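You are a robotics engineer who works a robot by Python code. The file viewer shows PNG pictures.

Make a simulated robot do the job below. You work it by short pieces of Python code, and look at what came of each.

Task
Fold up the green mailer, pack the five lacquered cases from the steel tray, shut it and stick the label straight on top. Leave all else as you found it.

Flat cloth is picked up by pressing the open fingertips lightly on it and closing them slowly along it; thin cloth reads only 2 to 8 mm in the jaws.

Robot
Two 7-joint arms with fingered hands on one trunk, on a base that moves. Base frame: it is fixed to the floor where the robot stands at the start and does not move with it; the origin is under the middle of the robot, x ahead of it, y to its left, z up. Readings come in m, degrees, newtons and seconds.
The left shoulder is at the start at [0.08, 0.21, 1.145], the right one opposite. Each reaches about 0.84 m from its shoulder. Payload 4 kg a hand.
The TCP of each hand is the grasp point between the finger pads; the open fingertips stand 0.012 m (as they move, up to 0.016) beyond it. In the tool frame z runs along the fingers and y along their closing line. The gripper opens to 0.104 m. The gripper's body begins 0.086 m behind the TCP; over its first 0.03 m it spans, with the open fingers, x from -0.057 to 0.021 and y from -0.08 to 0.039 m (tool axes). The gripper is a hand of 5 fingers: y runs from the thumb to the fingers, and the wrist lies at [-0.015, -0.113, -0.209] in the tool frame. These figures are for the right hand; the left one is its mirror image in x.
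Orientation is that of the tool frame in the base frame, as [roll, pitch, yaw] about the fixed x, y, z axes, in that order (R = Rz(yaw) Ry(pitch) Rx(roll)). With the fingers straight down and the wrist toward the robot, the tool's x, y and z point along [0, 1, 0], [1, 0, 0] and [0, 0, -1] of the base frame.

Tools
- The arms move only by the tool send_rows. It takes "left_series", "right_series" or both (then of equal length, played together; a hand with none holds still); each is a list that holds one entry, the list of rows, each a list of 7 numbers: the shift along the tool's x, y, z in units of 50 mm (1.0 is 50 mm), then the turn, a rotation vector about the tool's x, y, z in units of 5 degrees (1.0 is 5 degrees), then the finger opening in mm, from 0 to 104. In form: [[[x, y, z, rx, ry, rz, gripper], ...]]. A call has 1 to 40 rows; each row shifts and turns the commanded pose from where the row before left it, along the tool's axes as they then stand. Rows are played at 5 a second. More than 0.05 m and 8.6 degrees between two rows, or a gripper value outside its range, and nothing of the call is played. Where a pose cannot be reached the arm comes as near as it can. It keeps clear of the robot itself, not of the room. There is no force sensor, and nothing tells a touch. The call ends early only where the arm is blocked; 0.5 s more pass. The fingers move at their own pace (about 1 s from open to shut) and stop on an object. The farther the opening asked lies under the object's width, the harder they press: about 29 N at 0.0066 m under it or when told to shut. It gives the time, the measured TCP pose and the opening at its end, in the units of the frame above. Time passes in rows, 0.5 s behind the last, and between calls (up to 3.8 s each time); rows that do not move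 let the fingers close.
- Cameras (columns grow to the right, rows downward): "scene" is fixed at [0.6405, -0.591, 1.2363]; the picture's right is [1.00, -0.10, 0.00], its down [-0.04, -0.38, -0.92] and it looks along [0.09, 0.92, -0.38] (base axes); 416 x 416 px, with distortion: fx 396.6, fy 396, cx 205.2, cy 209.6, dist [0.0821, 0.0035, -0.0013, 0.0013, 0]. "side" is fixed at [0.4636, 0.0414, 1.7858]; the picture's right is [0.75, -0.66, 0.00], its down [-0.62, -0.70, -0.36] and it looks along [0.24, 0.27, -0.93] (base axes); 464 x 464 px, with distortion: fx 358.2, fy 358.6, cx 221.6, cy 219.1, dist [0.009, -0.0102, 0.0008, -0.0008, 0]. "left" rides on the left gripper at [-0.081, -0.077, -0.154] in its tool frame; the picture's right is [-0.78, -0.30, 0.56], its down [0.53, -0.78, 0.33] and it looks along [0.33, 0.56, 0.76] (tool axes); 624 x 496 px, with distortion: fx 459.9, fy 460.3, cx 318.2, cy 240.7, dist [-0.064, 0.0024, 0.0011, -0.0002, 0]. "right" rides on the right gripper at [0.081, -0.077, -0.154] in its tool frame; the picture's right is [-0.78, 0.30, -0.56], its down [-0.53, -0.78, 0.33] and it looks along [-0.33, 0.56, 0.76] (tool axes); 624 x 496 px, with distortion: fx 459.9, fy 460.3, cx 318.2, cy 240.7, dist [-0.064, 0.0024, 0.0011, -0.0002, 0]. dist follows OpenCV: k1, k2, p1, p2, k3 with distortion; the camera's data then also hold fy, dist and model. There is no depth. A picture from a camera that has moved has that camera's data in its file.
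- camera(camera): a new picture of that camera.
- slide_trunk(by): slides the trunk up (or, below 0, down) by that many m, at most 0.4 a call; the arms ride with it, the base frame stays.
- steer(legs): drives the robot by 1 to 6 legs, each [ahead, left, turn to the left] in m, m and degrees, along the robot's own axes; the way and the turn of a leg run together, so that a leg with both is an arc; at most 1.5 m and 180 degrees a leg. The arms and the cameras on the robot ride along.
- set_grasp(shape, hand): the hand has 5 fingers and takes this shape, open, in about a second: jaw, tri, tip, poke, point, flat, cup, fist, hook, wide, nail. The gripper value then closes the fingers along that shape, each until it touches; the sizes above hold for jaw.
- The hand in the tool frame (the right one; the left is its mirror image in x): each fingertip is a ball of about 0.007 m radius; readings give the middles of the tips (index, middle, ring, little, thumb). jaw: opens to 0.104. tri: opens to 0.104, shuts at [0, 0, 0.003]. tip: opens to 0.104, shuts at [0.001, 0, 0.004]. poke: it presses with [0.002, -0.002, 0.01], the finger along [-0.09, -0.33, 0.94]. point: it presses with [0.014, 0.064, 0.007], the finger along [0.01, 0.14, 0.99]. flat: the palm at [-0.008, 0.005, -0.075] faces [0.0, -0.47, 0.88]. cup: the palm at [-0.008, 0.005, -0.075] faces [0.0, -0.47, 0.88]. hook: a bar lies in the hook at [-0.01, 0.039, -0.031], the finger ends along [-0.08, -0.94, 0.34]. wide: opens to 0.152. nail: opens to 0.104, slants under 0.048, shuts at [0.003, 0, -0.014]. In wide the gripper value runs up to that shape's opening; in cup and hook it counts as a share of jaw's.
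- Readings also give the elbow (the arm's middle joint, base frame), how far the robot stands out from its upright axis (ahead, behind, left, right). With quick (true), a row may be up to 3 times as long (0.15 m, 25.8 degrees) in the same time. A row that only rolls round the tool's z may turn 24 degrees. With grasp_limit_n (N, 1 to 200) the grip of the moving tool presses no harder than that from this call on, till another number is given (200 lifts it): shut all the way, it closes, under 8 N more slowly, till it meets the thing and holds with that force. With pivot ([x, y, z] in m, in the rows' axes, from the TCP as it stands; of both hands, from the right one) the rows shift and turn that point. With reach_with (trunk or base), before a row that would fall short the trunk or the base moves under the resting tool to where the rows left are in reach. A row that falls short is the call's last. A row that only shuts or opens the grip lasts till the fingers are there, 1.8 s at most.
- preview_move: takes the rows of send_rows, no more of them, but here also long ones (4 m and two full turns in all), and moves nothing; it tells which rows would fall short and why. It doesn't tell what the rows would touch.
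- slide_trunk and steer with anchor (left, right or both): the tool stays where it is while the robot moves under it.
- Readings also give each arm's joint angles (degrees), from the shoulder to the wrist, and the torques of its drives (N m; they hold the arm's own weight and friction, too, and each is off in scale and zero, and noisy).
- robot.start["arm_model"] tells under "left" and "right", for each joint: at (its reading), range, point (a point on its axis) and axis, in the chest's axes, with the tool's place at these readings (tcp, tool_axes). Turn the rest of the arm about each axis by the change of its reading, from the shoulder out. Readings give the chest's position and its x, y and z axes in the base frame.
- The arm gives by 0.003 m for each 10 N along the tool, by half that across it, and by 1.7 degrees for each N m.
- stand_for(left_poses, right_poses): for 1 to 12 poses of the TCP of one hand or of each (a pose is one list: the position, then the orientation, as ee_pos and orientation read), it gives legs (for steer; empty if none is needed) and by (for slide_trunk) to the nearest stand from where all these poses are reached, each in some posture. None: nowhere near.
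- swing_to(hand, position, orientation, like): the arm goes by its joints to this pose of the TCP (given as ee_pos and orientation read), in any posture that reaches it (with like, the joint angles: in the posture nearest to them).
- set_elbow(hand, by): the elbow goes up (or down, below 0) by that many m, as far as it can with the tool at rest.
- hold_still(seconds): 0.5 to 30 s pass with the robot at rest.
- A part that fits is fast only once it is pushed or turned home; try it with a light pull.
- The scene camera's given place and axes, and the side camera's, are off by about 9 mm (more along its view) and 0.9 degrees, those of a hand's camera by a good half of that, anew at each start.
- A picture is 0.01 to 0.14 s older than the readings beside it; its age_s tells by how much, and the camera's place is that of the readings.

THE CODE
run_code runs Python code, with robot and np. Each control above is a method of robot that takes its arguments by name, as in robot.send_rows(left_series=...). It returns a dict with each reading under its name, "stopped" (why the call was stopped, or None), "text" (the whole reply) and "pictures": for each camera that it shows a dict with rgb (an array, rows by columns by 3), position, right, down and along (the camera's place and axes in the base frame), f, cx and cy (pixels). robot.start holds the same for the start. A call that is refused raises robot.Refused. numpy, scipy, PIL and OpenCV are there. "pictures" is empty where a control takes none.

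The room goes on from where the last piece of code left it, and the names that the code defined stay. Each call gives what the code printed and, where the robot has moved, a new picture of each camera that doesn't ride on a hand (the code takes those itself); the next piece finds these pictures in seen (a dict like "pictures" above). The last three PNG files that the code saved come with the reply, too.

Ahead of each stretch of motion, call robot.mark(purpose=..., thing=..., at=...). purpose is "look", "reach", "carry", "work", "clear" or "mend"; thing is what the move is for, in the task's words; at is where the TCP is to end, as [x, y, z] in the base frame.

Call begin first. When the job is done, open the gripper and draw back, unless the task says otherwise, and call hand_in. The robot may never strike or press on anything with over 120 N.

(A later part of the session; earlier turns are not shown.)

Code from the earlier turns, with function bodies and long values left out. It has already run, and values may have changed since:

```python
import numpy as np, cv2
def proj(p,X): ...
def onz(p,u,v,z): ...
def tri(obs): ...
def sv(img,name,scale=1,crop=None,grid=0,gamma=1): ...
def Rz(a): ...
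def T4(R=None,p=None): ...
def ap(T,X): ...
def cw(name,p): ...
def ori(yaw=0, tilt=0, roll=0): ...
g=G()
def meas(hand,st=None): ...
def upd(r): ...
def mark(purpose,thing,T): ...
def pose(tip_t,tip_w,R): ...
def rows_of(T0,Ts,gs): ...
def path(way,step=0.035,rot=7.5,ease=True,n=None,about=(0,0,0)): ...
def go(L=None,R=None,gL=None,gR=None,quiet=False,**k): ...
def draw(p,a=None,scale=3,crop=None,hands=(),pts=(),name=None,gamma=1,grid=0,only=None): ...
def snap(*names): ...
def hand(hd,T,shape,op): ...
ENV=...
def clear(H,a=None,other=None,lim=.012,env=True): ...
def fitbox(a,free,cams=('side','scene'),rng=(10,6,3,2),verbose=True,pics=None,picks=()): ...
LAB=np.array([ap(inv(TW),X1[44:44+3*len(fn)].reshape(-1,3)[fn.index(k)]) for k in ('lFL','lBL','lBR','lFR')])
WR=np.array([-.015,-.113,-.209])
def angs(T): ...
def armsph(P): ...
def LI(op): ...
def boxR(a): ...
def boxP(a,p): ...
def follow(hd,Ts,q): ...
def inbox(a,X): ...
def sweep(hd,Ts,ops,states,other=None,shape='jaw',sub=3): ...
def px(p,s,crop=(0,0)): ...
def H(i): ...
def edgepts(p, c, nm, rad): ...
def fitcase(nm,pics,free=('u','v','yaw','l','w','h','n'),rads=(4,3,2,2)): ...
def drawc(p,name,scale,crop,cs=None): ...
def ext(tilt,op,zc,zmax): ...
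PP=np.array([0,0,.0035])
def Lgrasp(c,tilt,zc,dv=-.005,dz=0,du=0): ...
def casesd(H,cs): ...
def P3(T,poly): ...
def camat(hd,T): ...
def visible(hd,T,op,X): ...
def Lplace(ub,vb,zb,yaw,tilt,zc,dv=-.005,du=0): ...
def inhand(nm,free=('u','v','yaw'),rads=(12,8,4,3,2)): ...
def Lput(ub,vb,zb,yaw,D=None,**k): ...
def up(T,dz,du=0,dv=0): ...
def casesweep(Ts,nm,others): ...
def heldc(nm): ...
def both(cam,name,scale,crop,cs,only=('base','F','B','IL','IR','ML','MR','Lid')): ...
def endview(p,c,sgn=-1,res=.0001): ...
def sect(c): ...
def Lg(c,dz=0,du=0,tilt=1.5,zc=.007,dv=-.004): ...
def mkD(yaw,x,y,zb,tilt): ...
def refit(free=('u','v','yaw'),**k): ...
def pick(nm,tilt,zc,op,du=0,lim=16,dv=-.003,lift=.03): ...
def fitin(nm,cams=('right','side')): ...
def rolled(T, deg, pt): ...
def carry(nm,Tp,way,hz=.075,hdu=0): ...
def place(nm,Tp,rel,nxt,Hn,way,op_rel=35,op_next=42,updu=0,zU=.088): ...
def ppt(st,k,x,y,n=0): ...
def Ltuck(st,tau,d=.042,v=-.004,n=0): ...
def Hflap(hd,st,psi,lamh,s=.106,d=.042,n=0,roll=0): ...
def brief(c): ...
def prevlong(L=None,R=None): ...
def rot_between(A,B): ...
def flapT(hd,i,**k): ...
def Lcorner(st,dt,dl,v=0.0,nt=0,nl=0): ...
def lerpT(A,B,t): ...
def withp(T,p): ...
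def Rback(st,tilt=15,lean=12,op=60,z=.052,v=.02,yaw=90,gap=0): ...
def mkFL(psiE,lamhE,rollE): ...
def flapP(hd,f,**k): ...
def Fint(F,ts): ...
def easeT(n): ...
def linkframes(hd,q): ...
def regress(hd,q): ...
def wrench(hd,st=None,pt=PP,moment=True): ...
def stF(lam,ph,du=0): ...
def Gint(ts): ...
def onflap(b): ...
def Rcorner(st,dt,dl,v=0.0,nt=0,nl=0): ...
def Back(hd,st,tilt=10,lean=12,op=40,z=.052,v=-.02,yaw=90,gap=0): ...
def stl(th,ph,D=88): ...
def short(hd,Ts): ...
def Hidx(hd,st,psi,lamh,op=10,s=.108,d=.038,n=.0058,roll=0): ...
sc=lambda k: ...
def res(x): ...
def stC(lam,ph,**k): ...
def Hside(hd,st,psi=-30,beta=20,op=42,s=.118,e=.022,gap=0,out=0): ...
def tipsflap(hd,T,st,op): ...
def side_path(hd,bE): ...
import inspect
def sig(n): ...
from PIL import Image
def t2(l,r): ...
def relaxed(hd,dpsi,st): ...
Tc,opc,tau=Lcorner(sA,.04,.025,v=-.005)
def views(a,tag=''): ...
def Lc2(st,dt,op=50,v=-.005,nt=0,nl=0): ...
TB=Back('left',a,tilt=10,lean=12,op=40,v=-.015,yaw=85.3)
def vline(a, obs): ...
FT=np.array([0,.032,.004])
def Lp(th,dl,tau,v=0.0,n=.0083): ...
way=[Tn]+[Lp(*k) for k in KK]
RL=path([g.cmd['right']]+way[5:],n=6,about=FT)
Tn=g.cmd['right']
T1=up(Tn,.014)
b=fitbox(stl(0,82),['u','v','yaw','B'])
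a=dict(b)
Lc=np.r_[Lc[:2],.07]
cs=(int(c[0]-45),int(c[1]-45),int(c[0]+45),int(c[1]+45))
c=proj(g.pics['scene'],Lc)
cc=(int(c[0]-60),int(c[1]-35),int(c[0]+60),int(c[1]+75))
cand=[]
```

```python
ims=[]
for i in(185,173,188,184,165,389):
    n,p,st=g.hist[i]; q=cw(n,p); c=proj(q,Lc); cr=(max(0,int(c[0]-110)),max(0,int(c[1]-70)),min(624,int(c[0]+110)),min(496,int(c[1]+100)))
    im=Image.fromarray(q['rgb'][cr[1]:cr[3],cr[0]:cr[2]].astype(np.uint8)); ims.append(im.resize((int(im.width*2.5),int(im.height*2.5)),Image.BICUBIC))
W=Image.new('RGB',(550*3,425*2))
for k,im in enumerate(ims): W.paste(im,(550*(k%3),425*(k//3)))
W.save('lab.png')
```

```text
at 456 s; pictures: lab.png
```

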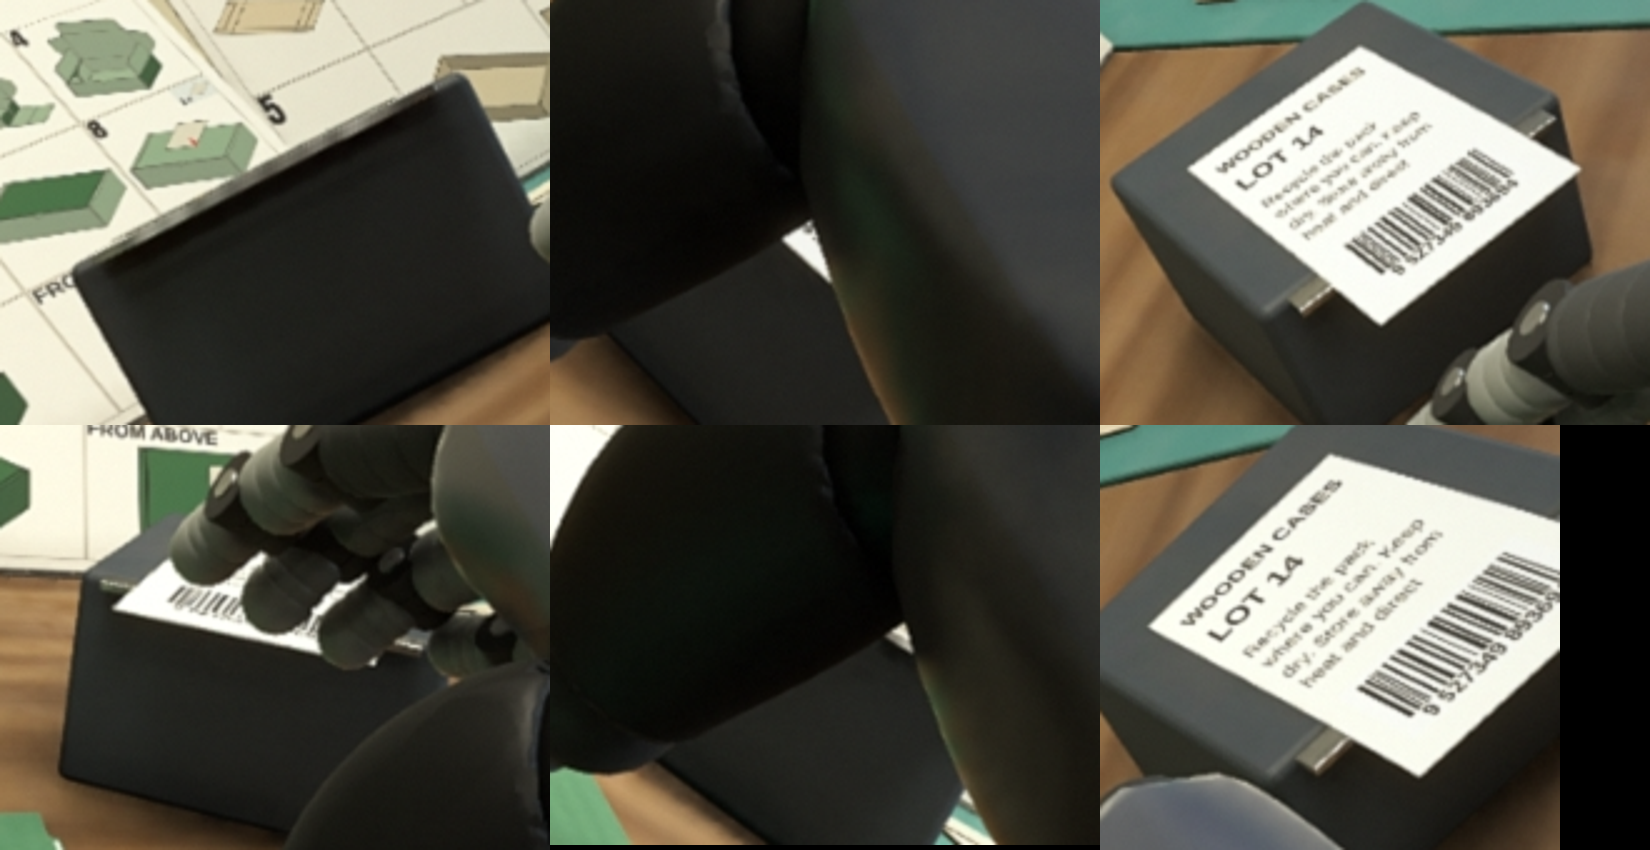

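```python
S_=g.pics['scene']; SD=g.pics['side']
# centre of the 'from above' panel by triangulation of the two fixed cameras
X=tri([(S_,365,290),(SD,372,249)]); print(X); X=X[0]
cand=[]
for i,(n,p,st) in enumerate(g.hist):
    if n in('left','right'):
        q=cw(n,p); d=X-q['position']
        if d@q['along']>0.05:
            uv=proj(q,X)
            if 45<uv[0]<580 and 45<uv[1]<450:
                pt=q['rgb'][int(uv[1])-20:int(uv[1])+20,int(uv[0])-20:int(uv[0])+20].astype(float)
                gr=((pt[...,1]-pt[...,0]>15)&(pt[...,1]-pt[...,2]>15)).mean()
                if gr>.3 and pt.mean()>70: cand.append((round(float(np.linalg.norm(d)),3),i,n,uv.round().tolist(),round(gr,2)))
cand=sorted(cand); print(cand[:12])
W=Image.new('RGB',(500*3,500*2))
for k,c_ in enumerate(cand[:6]):
    n,p,st=g.hist[c_[1]]; q=cw(n,p); c=c_[3]; im=Image.fromarray(q['rgb'].astype(np.uint8)).crop((int(c[0]-85),int(c[1]-105),int(c[0]+85),int(c[1]+65))).resize((500,500),Image.BICUBIC); W.paste(im,(500*(k%3),500*(k//3)))
W.save('sheet.png')
```

```text
(array([ 0.21347657, -0.43521645,  0.03871019]), [0.003, 0.003])
[(0.583, 389, 'right', [348.0, 82.0], np.float64(0.45)), (0.593, 137, 'right', [137.0, 66.0], np.float64(0.49)), (0.593, 141, 'right', [138.0, 66.0], np.float64(0.48)), (0.593, 145, 'right', [137.0, 65.0], np.float64(0.48)), (0.605, 188, 'right', [142.0, 103.0], np.float64(0.44)), (0.612, 149, 'right', [154.0, 55.0], np.float64(0.51)), (0.613, 393, 'right', [329.0, 70.0], np.float64(0.47)), (0.632, 148, 'left', [549.0, 136.0], np.float64(0.46)), (0.681, 334, 'left', [48.0, 172.0], np.float64(1.0)), (0.749, 384, 'left', [501.0, 346.0], np.float64(0.44)), (0.792, 408, 'left', [446.0, 246.0], np.float64(0.88)), (0.792, 412, 'left', [446.0, 246.0], np.float64(0.87))]
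at 456 s; pictures: sheet.png
```

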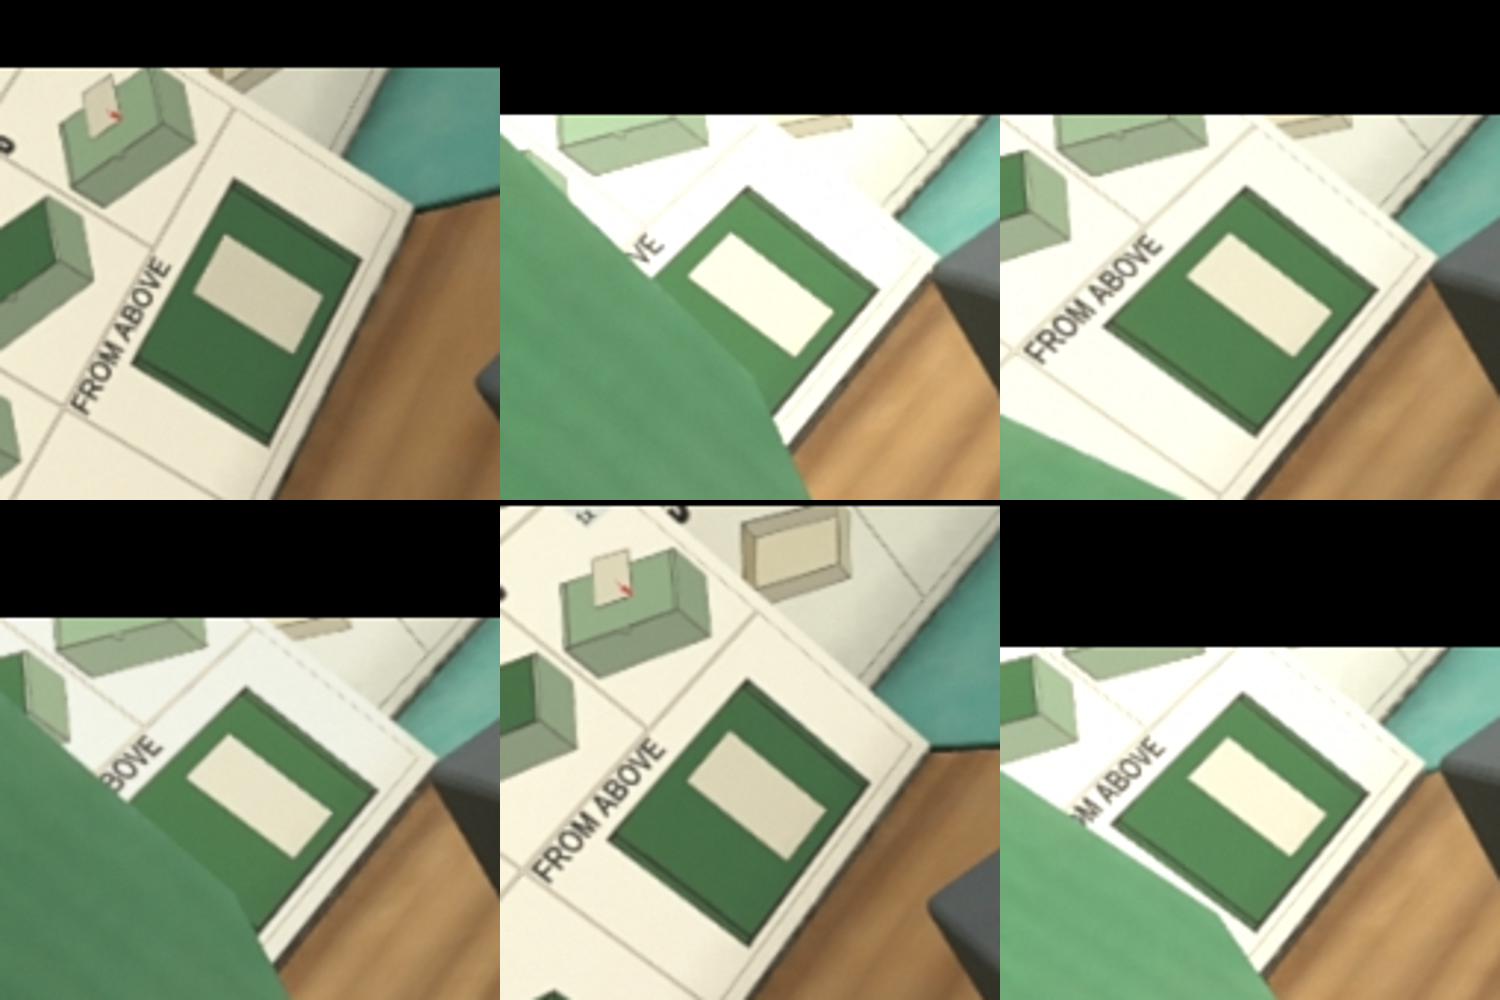

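```python
import cv2
for bx,lb in [([(610,838),(747,680),(869,783),(749,945)],[(688,780),(730,732),(826,808),(787,860)]),([(1104,325),(1246,187),(1378,289),(1256,436)],[(1187,276),(1230,233),(1332,312),(1295,357)]),([(133,362),(235,179),(361,259),(269,445)],[(194,292),(225,235),(323,296),(294,353)])]:
    Hh=cv2.getPerspectiveTransform(np.float32(bx),np.float32([(.0756,.117),(.0756,-.117),(-.0756,-.117),(-.0756,.117)]))
    Y=cv2.perspectiveTransform(np.float32([lb]),Hh)[0]; print(Y.round(4).tolist(),Y.mean(0).round(4))
# label corners from the clear hand-camera views
for i,pts,off in[(188,[(1383,325),(1188,168),(1360,46),(1582,170)],(1100,0)),(389,[(1421,777),(1150,625),(1331,455)],(1100,425))]:
    n,p,st=g.hist[i]; q=cw(n,p); c=proj(q,Lc); cr=(max(0,int(c[0]-110)),max(0,int(c[1]-70)))
    print(i,[onz(q,*px(np.array(t)-off,2.5,cr),.0735).round(4).tolist() for t in pts])
    if i==188: print('bar',[onz(q,*px(np.array(t)-off,2.5,cr),.0725).round(4).tolist() for t in[(1289,299),(1305,314),(1556,120),(1538,110)]])
```

```text
[[0.05739999935030937, 0.01720000058412552], [0.05660000070929527, -0.055799998342990875], [-0.0568000003695488, -0.058800000697374344], [-0.05700000002980232, 0.01769999973475933]] [ 0.0001 -0.0199]
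[[0.05649999901652336, 0.017400000244379044], [0.05660000070929527, -0.05649999901652336], [-0.05700000002980232, -0.0551999993622303], [-0.05790000036358833, 0.017500000074505806]] [-0.0004 -0.0192]
[[0.057100001722574234, 0.018400000408291817], [0.05730000138282776, -0.054999999701976776], [-0.05770000070333481, -0.05559999868273735], [-0.05739999935030937, 0.01730000041425228]] [-0.0002 -0.0187]
188 [[-0.0824, -0.288, 0.0735], [0.0164, -0.3506, 0.0735], [-0.0247, -0.4144, 0.0735], [-0.1228, -0.3514, 0.0735]]
bar [[-0.048, -0.296, 0.0725], [-0.0558, -0.2908, 0.0725], [-0.1082, -0.3748, 0.0725], [-0.101, -0.3796, 0.0725]]
389 [[-0.082, -0.2874, 0.0735], [0.015, -0.3499, 0.0735], [-0.0259, -0.4127, 0.0735]]
at 456 s; pictures: none, as the robot has not moved
```

```python
LAB2=np.array([[-.0823,-.2878],[.0153,-.3502],[-.0257,-.4136],[-.1231,-.3514]])
dL=(LAB2[1]-LAB2[0]+LAB2[2]-LAB2[3])/2; LL=np.linalg.norm(dL); yawL=np.degrees(np.arctan2(dL[1],dL[0])); FE=np.r_[(LAB2[0]+LAB2[3])/2,.0735]
print(LL,yawL,FE,np.linalg.norm(LAB2[0]-LAB2[3]))
TLAB=T4(Rz(yawL),FE)
Hs=hand('right',np.eye(4),'jaw',0)
for nm in ['t1','t2','t3','i2','i3']:
    k=Hs[2]==nm; print(nm,np.round(Hs[0][k],4).tolist(),np.round(Hs[1][k],4).tolist())
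print(set(Hs[2]), ENV['table'])
for tl in(65,70,75,80,86):
    T=pose(PP,ap(TLAB,[.012,0,0]),ori(yawL,tl))
    print(tl,clear(hand('right',T,'jaw',0),a,lim=.03),clear(hand('right',T,'jaw',24),a,lim=.03),ap(T,WR).round(3),short('right',[up(T,.05,-.03),T]))
```

```text
0.11570453750825853 -32.57753459392489 [-0.1027 -0.3196  0.0735] 0.07556189515886959
t1 [] []
t2 [[0.0, -0.028, -0.048], [0.0, -0.0268, -0.0425], [0.0, -0.0257, -0.037], [0.0, -0.0245, -0.0315], [0.0, -0.0233, -0.026], [0.0, -0.0222, -0.0205], [0.0, -0.021, -0.015]] [0.011, 0.0107, 0.0103, 0.01, 0.0097, 0.0093, 0.009]
t3 [[0.0, -0.021, -0.015], [0.0, -0.0184, -0.0114], [0.0, -0.0158, -0.0078], [0.0, -0.0132, -0.0042], [0.0, -0.0106, -0.0006], [0.0, -0.008, 0.003]] [0.0085, 0.0083, 0.0081, 0.0079, 0.0077, 0.0075]
i2 [[0.006, 0.031, -0.033], [0.006, 0.0288, -0.0282], [0.006, 0.0266, -0.0234], [0.006, 0.0244, -0.0186], [0.006, 0.0222, -0.0138], [0.006, 0.02, -0.009]] [0.009, 0.0088, 0.0086, 0.0084, 0.0082, 0.008]
i3 [[0.006, 0.02, -0.009], [0.006, 0.0168, -0.0058], [0.006, 0.0135, -0.0025], [0.006, 0.0102, 0.0008], [0.006, 0.007, 0.004]] [0.008, 0.0078, 0.0075, 0.0072, 0.007]
{np.str_('t0'), np.str_('m3'), np.str_('t2'), np.str_('wrist'), np.str_('l3'), np.str_('m2'), np.str_('r2'), np.str_('l1'), np.str_('r3'), np.str_('i2'), np.str_('i1'), np.str_('r1'), np.str_('l2'), np.str_('cam'), np.str_('i3'), np.str_('m1'), np.str_('t3'), np.str_('palm')} ([0.1, 0, -0.0145], 0, [0.29, 1.2, 0.015])
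65 {'disp': ('m3', 8.2), 'label': ('i3', -2.4)} {'disp': ('m3', 11.8), 'label': ('i3', 8.5)} [-0.303 -0.209  0.061] ok
70 {'disp': ('m3', 8.8), 'label': ('i3', -2.1)} {'disp': ('m3', 13.2), 'label': ('i3', 9.2)} [-0.301 -0.21   0.04 ] ok
75 {'table': ('cam', 16.6), 'disp': ('m3', 9.5), 'label': ('i3', -1.9)} {'table': ('cam', 16.6), 'disp': ('m3', 14.5), 'label': ('i3', 9.7)} [-0.298 -0.212  0.019] ok
80 {'table': ('cam', 0.6), 'disp': ('m3', 10.1), 'label': ('i3', -1.7)} {'table': ('cam', 0.6), 'disp': ('t3', 14.2), 'label': ('i3', 10.1)} [-0.294 -0.215 -0.001] ok
86 {'table': ('cam', -18.1), 'disp': ('m3', 10.8), 'label': ('i3', -1.6)} {'table': ('cam', -18.1), 'disp': ('t3', 12.2), 'label': ('i3', 10.4)} [-0.286 -0.22  -0.024] ok
at 456 s; pictures: scene, side
```

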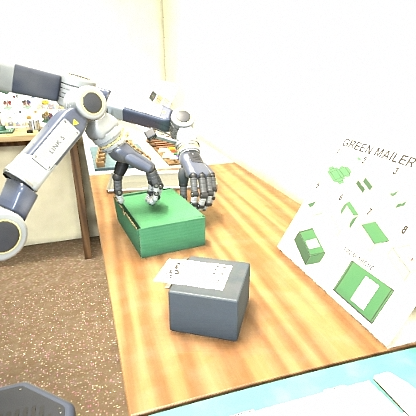

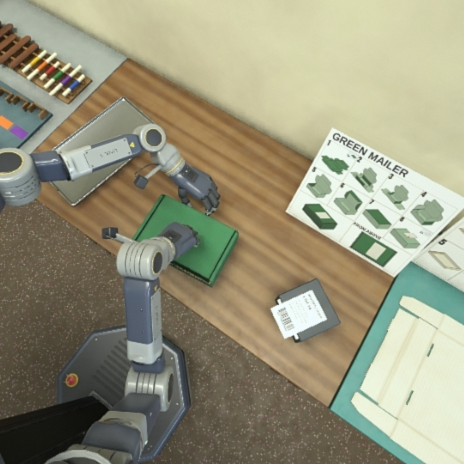

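```python
TG=pose(PP,ap(TLAB,[.011,0,0.0005]),ori(yawL,73))
preG=withp(TG,TG[:3,3]+Rz(yawL)@np.array([-.035,0,.003]))
Tn=g.cmd['right']
wA=withp(lerpT(Tn,TG,.15),boxP(a,[-.062,-.035,.128])); wB=withp(lerpT(Tn,TG,.55),[-.135,-.17,.135]); wC=withp(lerpT(Tn,TG,.92),[-.143,-.275,.092])
RB=path([Tn,wA,wB,wC,preG]); print(len(RB)); ops=list(np.linspace(opc,28,len(RB)))
sweep('right',[Tn]+RB,[opc]+ops,a,other=hand('left',TB,'jaw',40))
for T,o in zip(RB[::2],ops[::2]): print(T[:3,3].round(3),angs(T),clear(hand('right',T,'jaw',o),a,lim=.03))
print(short('right',RB+[TG])); q=g.st['right_joint angles']
for T in RB+[TG]:
    q,e,m=follow('right',[T],q)
print(q.round(),e,m)
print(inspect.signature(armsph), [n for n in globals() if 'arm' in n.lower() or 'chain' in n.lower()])
```

```text
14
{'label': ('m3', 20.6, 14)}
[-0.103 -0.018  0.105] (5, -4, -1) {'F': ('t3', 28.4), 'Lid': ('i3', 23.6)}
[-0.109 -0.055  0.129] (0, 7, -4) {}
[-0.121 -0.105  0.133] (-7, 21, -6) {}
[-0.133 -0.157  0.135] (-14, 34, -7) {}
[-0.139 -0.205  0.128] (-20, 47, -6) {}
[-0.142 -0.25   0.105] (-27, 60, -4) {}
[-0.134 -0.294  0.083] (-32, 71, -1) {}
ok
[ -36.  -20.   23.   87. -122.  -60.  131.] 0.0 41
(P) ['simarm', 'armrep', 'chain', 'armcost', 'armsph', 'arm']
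at 456 s; pictures: scene, side
```

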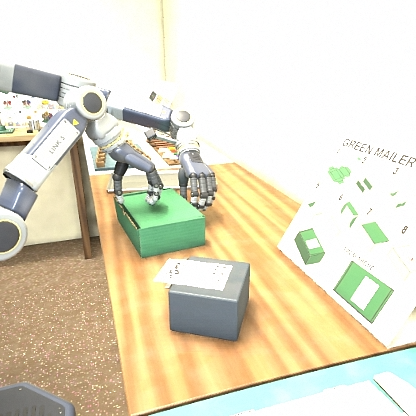

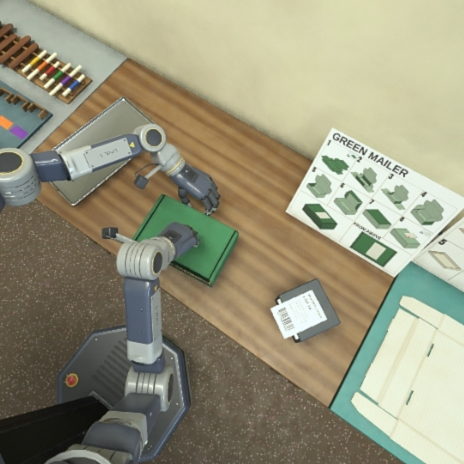

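```python
ZL=inbox(a,ppt(a,'Lid',.2,0,.0008))[2]; print('lid top',ZL,inbox(a,ppt(a,'Lid',.144,0,.0008)),inbox(a,ppt(a,'Lid',.2885,0,.0008)))
def place(tl,al,h=0,ufar=.063,v=-.019,Lg=.1047):
    P=np.array([ufar-Lg*np.cos(np.radians(al)),v,.0695+h+Lg*np.sin(np.radians(al))]); return pose(PP,boxP(a,P),boxR(a)@ori(0,tl))
for tl,al in[(76,10),(72,14),(70,16),(68,18),(66,20),(62,24)]:
    T=place(tl,al); print(tl,al,inbox(a,T[:3,3]).round(3),clear(hand('right',T,'jaw',0),a,lim=.03))
TP=place(70,16); lift=pose(PP,ap(TLAB,[.0,0,.05]),ori(yawL,73))
chainR=RB+[TG,lift]+path([lift,up(TP,.03),TP])
print(short('right',[RB[3],RB[7],RB[11],TG,lift,up(TP,.03),TP]),follow('right',chainR,g.st['right_joint angles']))
def Lpress(u,v,z,yaw=-90,tilt=10,op=40,roll=0): return pose((LI(op)+np.array([.011,.007+op/2000,.004]))/2,boxP(a,[u,v,z]),boxR(a)@ori(yaw,tilt,roll))
for yw,tl in[(-90,-10),(-90,0),(-70,-10),(-50,-10),(-30,-10)]:
    T=Lpress(.05,-.019,.0775,yw,tl); print(yw,tl,clear(hand('left',T,'jaw',40),a,other=hand('right',TP,'jaw',0),lim=.03),short('left',[up(TB,.06,.01),T]),follow('left',path([TB,up(TB,.06,.01),T]),g.st['left_joint angles']))
```

```text
lid top 0.06913335723895889 [ 8.00424616e-02 -2.60208521e-18  7.05992663e-02] [-6.44080218e-02 -3.08997619e-18  6.68166973e-02]
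76 10 [-0.044 -0.019  0.089] {'F': ('t2', -7.1), 'Lid': ('t2', -4.0), 'Tuck': ('t2', -3.9)}
72 14 [-0.042 -0.019  0.096] {'F': ('t2', 2.9), 'Lid': ('t2', 4.8), 'Tuck': ('t2', 4.9)}
70 16 [-0.041 -0.019  0.1  ] {'F': ('t2', 7.9), 'Lid': ('t2', 9.1), 'Tuck': ('t2', 9.3)}
68 18 [-0.04  -0.019  0.103] {'F': ('t2', 12.9), 'Lid': ('t2', 13.5), 'Tuck': ('t2', 13.7)}
66 20 [-0.039 -0.019  0.107] {'F': ('t2', 17.8), 'Lid': ('t2', 17.8), 'Tuck': ('t2', 18.1)}
62 24 [-0.036 -0.019  0.114] {'F': ('t2', 27.7), 'Lid': ('t2', 26.3), 'Tuck': ('t2', 26.9)}
ok (array([ -52.13612784,  -12.90966145,    8.06323443,   91.22023857,
       -125.1700716 ,  -46.93153017,  124.96720033]), np.float64(0.0), 15)
-90 -10 {'B': ('r3', 5.0), 'Lid': ('m3', 0.5)} ok (array([  13.98801204,   86.23194642, -102.20540508,   57.99056373,
        -66.68534294,   57.76683835,  132.52092932]), np.float64(0.0), 30)
-90 0 {'B': ('r3', 5.2), 'Lid': ('m3', 0.5)} ok (array([ 20.35816818,  81.73930066, -99.3240809 ,  60.92700532,
       -62.2998231 ,  52.7677683 , 124.47969222]), np.float64(0.0), 29)
-70 -10 {'B': ('r3', 5.4), 'Lid': ('m3', 0.5)} ok (array([  13.24454083,   97.36871364, -119.73906585,   68.42869388,
        -60.49515927,   39.87732791,  158.93056783]), np.float64(0.0), 13)
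-50 -10 {'B': ('r3', 7.6), 'Lid': ('m3', 0.6)} ok (array([  -1.14349185,  112.82767546, -147.        ,   74.95744283,
        -34.16042897,   20.9274242 ,  172.        ]), np.float64(0.0321), 0)
-30 -10 {'B': ('r3', 11.9), 'Lid': ('m3', 0.6), 'other': ('t2', 'i3', 23.7)} row 2 (row 2: joint 5, 7 at its end (1 is at the shoulder); short by 0.016 m and 11.0 degrees; another posture of the ar (array([ -11.33188934,  124.        , -147.        ,   85.67935867,
         -8.77781984,   11.20883475,  172.        ]), np.float64(0.2288), 0)
at 456 s; pictures: scene, side
```

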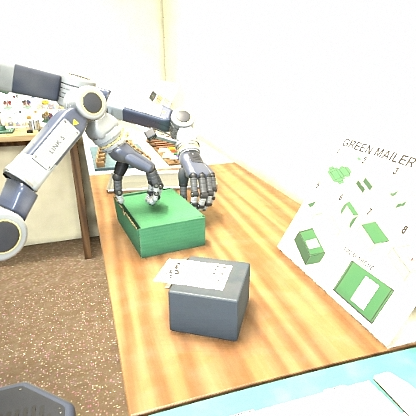

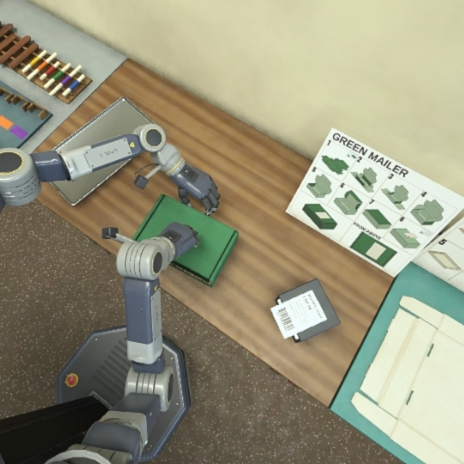

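```python
r=robot.preview_move(right_series=[rows_of(g.cmd['right'],RB,ops)]); print(r['text'][:60])
if 'short' not in r['text']:
    mark('reach','label',TG)
    r=go(R=RB,gR=ops)
    snap()
    P4=np.c_[LAB2,np.full(4,.0735)]
    draw(g.pics['right'],None,2,None,pts=list(P4),name='r.png')
    b=fitbox(a,['u','v','yaw','B','F']); 
    c=proj(g.pics['side'],boxP(a,[0,-.12,.07])); sv(g.pics['side']['rgb'],'s1.png',4,(int(c[0]-120),int(c[1]-90),int(c[0]+130),int(c[1]+130)))
    sv(g.pics['scene']['rgb'],'s2.png',5,(70,170,270,345))
```

```text
every row is in reach
right fingertips at the last pose, as 
t 459.1 stopped None chest [-0.557  0.002  0.395]
right tcp [-0.1248 -0.3056  0.0781] err [ 0.9 -0.7  0.1] [-0.1 -0.  -0.1] gap 0.0283 q [-28.3, -23.7, 11.8, 90.9, -123.6, -63.2, 129.7] elbow [-0.606 -0.267  0.128]
   tips [[-0.1141, -0.3064, 0.0959], [-0.1225, -0.3208, 0.0972], [-0.1341, -0.3324, 0.0992], [-0.1511, -0.3386, 0.1051], [-0.1274, -0.3029, 0.0591]]
   tool tips [[0.0051, 0.0198, 0.0039], [-0.0116, 0.0212, 0.0042], [-0.0276, 0.0221, 0.0002], [-0.042, 0.0245, -0.012], [0.0009, -0.0192, 0.0021]] tau [1.0, 1.75, 0.45, 5.81, -0.84, -0.54, -0.27]
fit {'u': (-40.1, 0.2), 'v': (-5.2, 0.2), 'yaw': (6.1, 0.1), 'B': (94.0, 0.2), 'F': (81.5, 0.2)} [('side', 399, 0.72), ('scene', 260, 1.01)]
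at 459 s; pictures: scene, side, r.png, s1.png, s2.png
```

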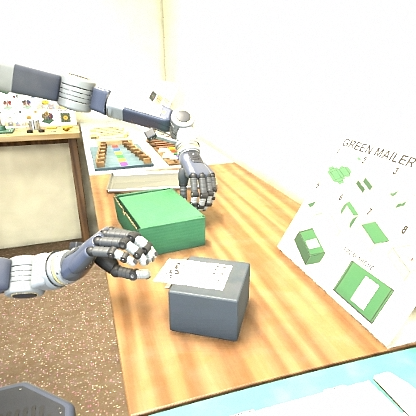

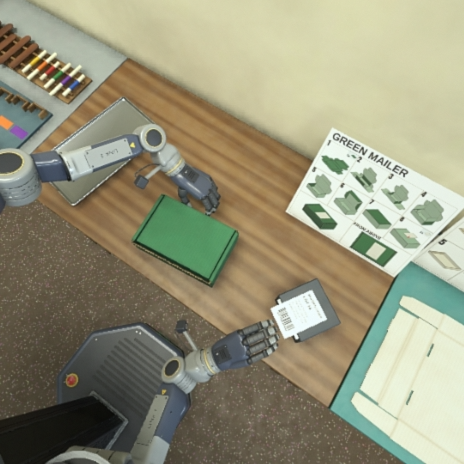

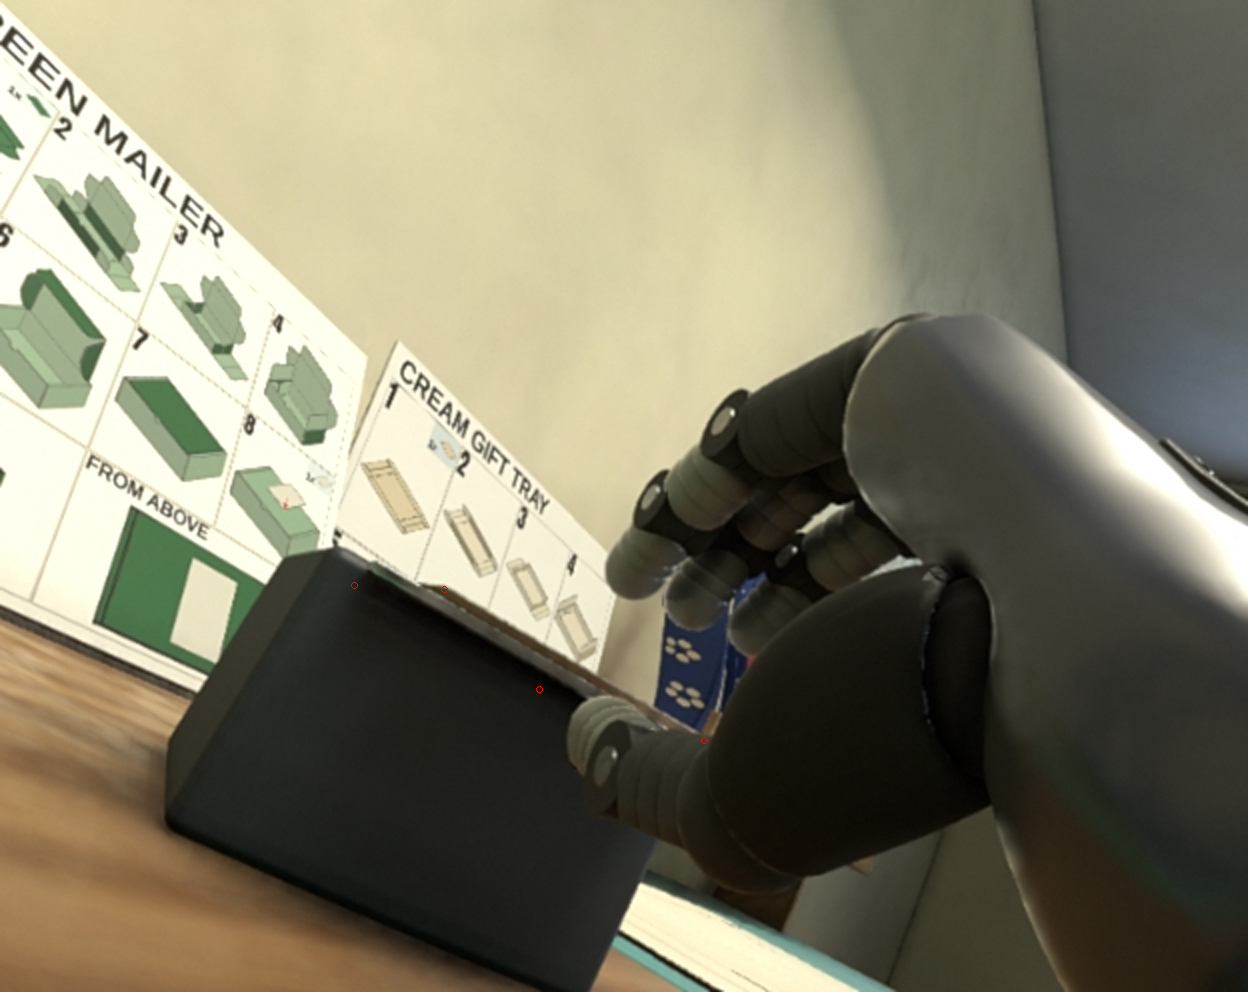

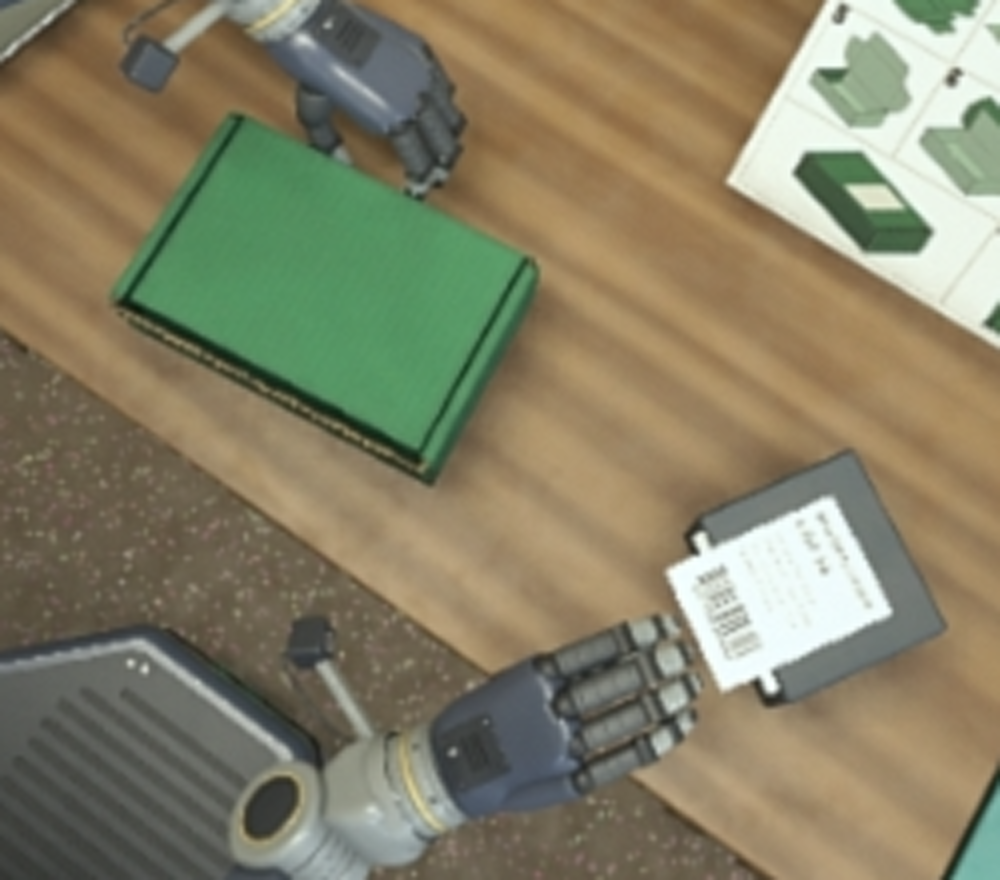

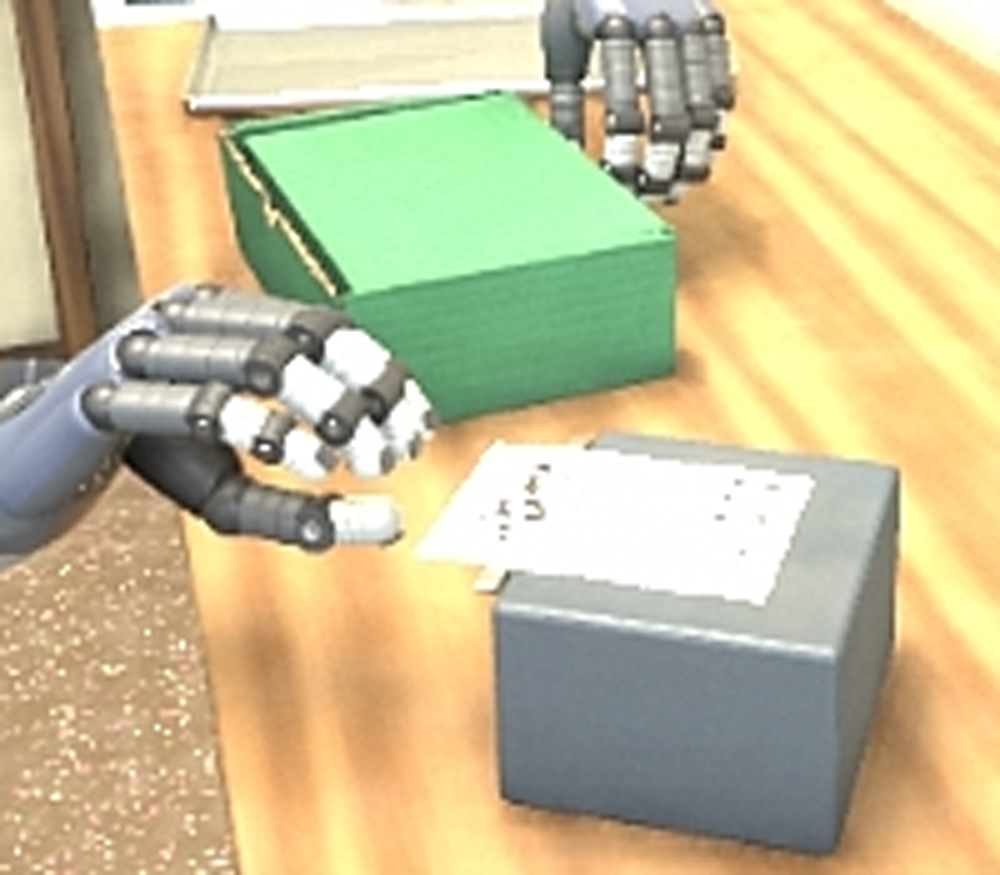

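```python
RG=path([g.cmd['right'],TG],n=4)
mark('reach','label',TG)
r=go(R=RG+[TG]*3,gR=[28,28,24,16,6,0,0],grasp_limit_n=12)
snap()
sv(g.pics['right']['rgb'],'r.png',2,gamma=.7)
c=proj(g.pics['side'],Lc); sv(g.pics['side']['rgb'],'s1.png',7,(int(c[0]-75),int(c[1]-50),int(c[0]+50),int(c[1]+60)))
sv(g.pics['scene']['rgb'],'s2.png',7,(100,220,260,345),gamma=1.6)
```

```text
t 462.1 stopped None chest [-0.557  0.003  0.395]
right tcp [-0.0949 -0.3243  0.0752] err [ 1.4 -0.5  0.2] [-0.2  0.1  0. ] gap 0.006 q [-29.1, -19.0, 18.8, 87.3, -126.2, -57.4, 132.7] elbow [-0.588 -0.257  0.117]
   tips [[-0.0876, -0.3211, 0.0807], [-0.0966, -0.3358, 0.0811], [-0.1077, -0.349, 0.083], [-0.1255, -0.354, 0.0851], [-0.0946, -0.3237, 0.0716]]
   tool tips [[0.0065, 0.0066, 0.0026], [-0.0107, 0.007, 0.0029], [-0.0278, 0.0081, 0.0002], [-0.0416, 0.0065, -0.0122], [0.0006, -0.0035, 0.001]] tau [0.6, 1.58, 0.66, 5.48, -0.52, -0.55, -0.17]
at 462 s; pictures: scene, side, r.png, s1.png, s2.png
```

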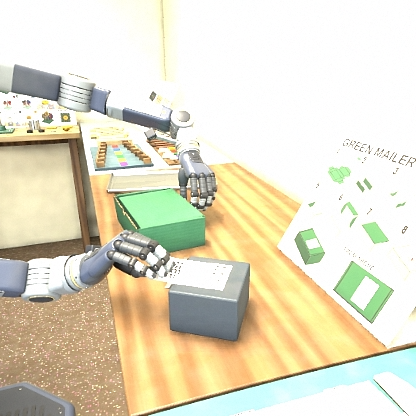

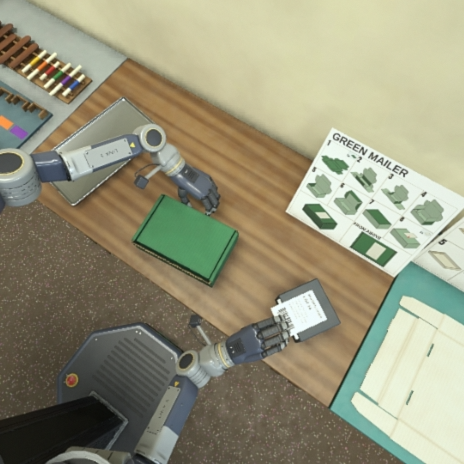

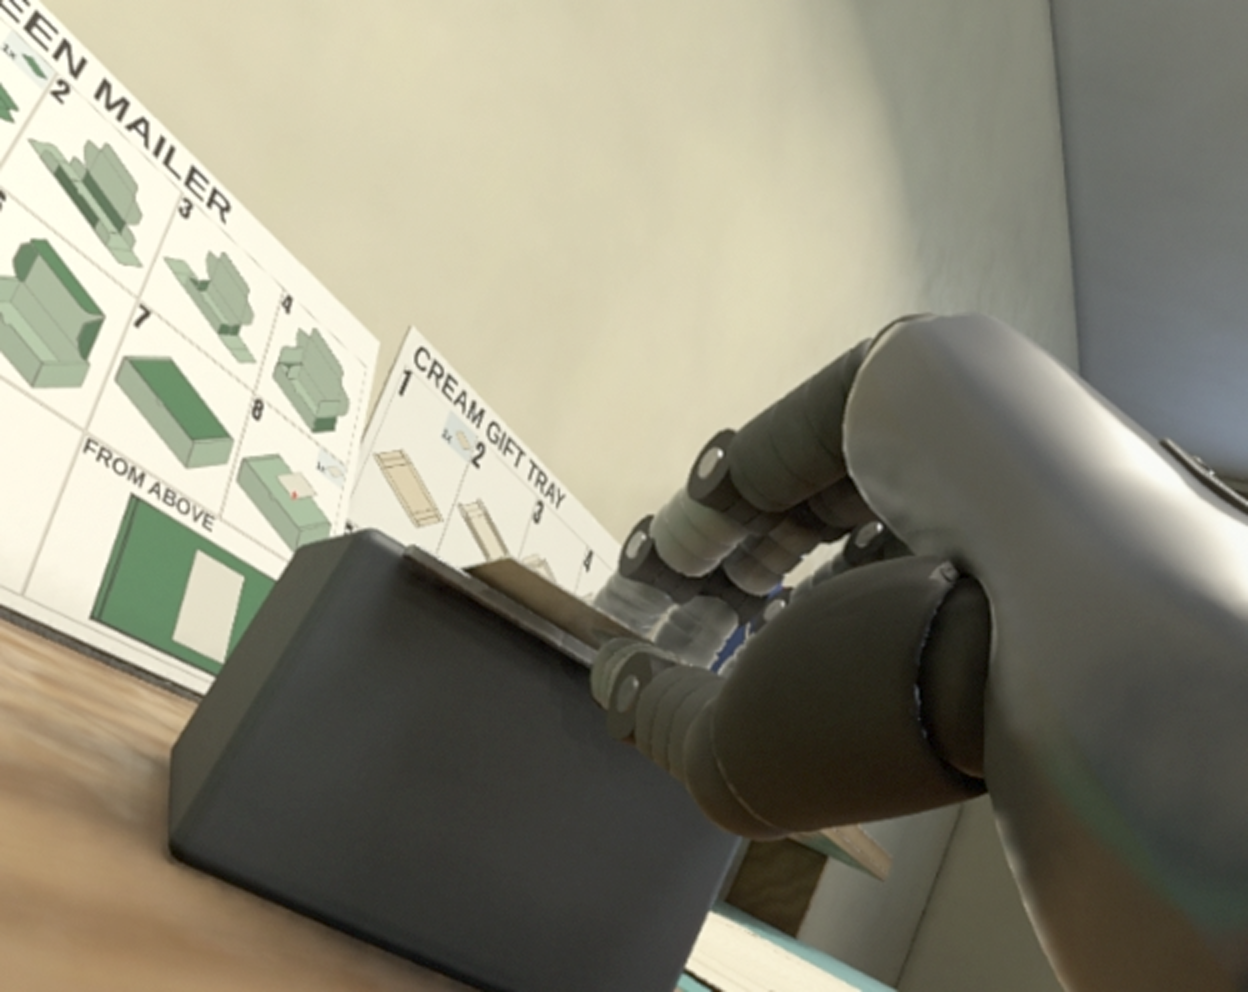

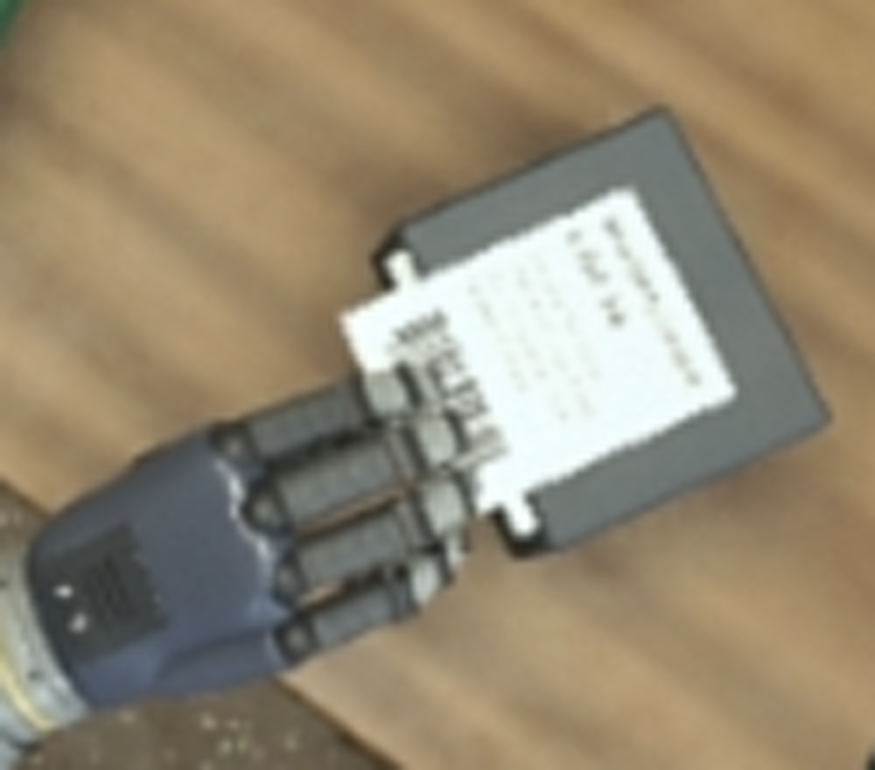

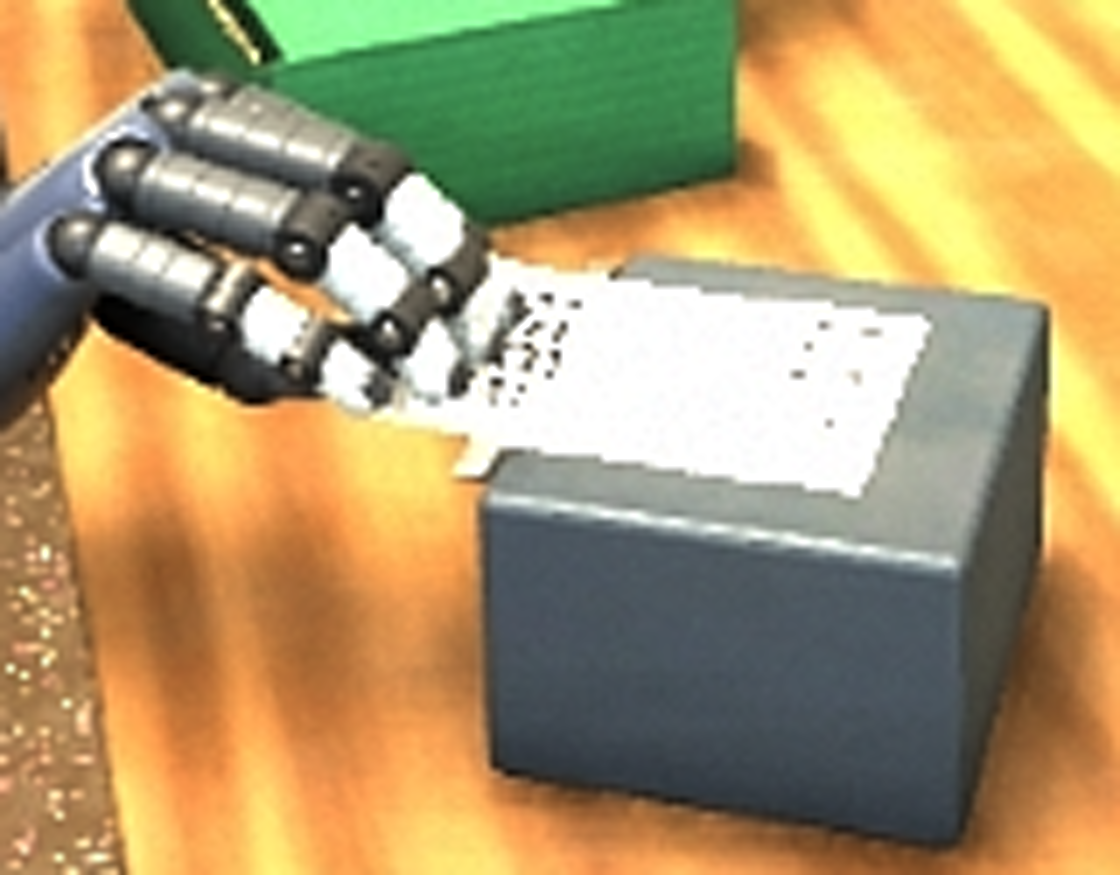

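```python
P1=pose(PP,ap(TLAB,[.012,0,.03]),ori(yawL,73))
mark('carry','label',TP)
r=go(R=path([TG,P1],n=5),gR=0)
def labviews():
    snap()
    c=proj(g.pics['side'],meas('right')[:3,3]); sv(g.pics['side']['rgb'],'s1.png',6,(int(c[0]-50),int(c[1]-70),int(c[0]+90),int(c[1]+60)))
    c=proj(g.pics['scene'],meas('right')[:3,3]); sv(g.pics['scene']['rgb'],'s2.png',7,(int(c[0]-50),int(c[1]-45),int(c[0]+100),int(c[1]+70)),gamma=1.6)
    sv(g.pics['right']['rgb'],'r.png',2,gamma=.7)
labviews(); print(wrench('right'))
```

```text
t 463.6 stopped None chest [-0.557  0.002  0.395]
right tcp [-0.0946 -0.3254  0.1049] err [ 0.8 -1.2  0.4] [-0.   0.1  0. ] gap 0.0052 q [-28.0, -20.2, 18.5, 93.9, -123.2, -53.8, 127.8] elbow [-0.592 -0.26   0.12 ]
   tips [[-0.0874, -0.3223, 0.1104], [-0.0963, -0.337, 0.1108], [-0.1095, -0.3495, 0.1098], [-0.1252, -0.3552, 0.1148], [-0.0946, -0.3243, 0.1014]]
   tool tips [[0.0065, 0.0066, 0.0026], [-0.0107, 0.007, 0.0029], [-0.0283, 0.0048, -0.001], [-0.0416, 0.0065, -0.0122], [0.001, -0.0035, 0.0005]] tau [0.57, 1.87, 0.05, 6.78, -0.77, -0.73, -0.2]
(array([-1.7,  1.2,  1.2]), array([ 0.23,  0.32, -0.03]))
at 464 s; pictures: scene, side, s1.png, s2.png, r.png
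```

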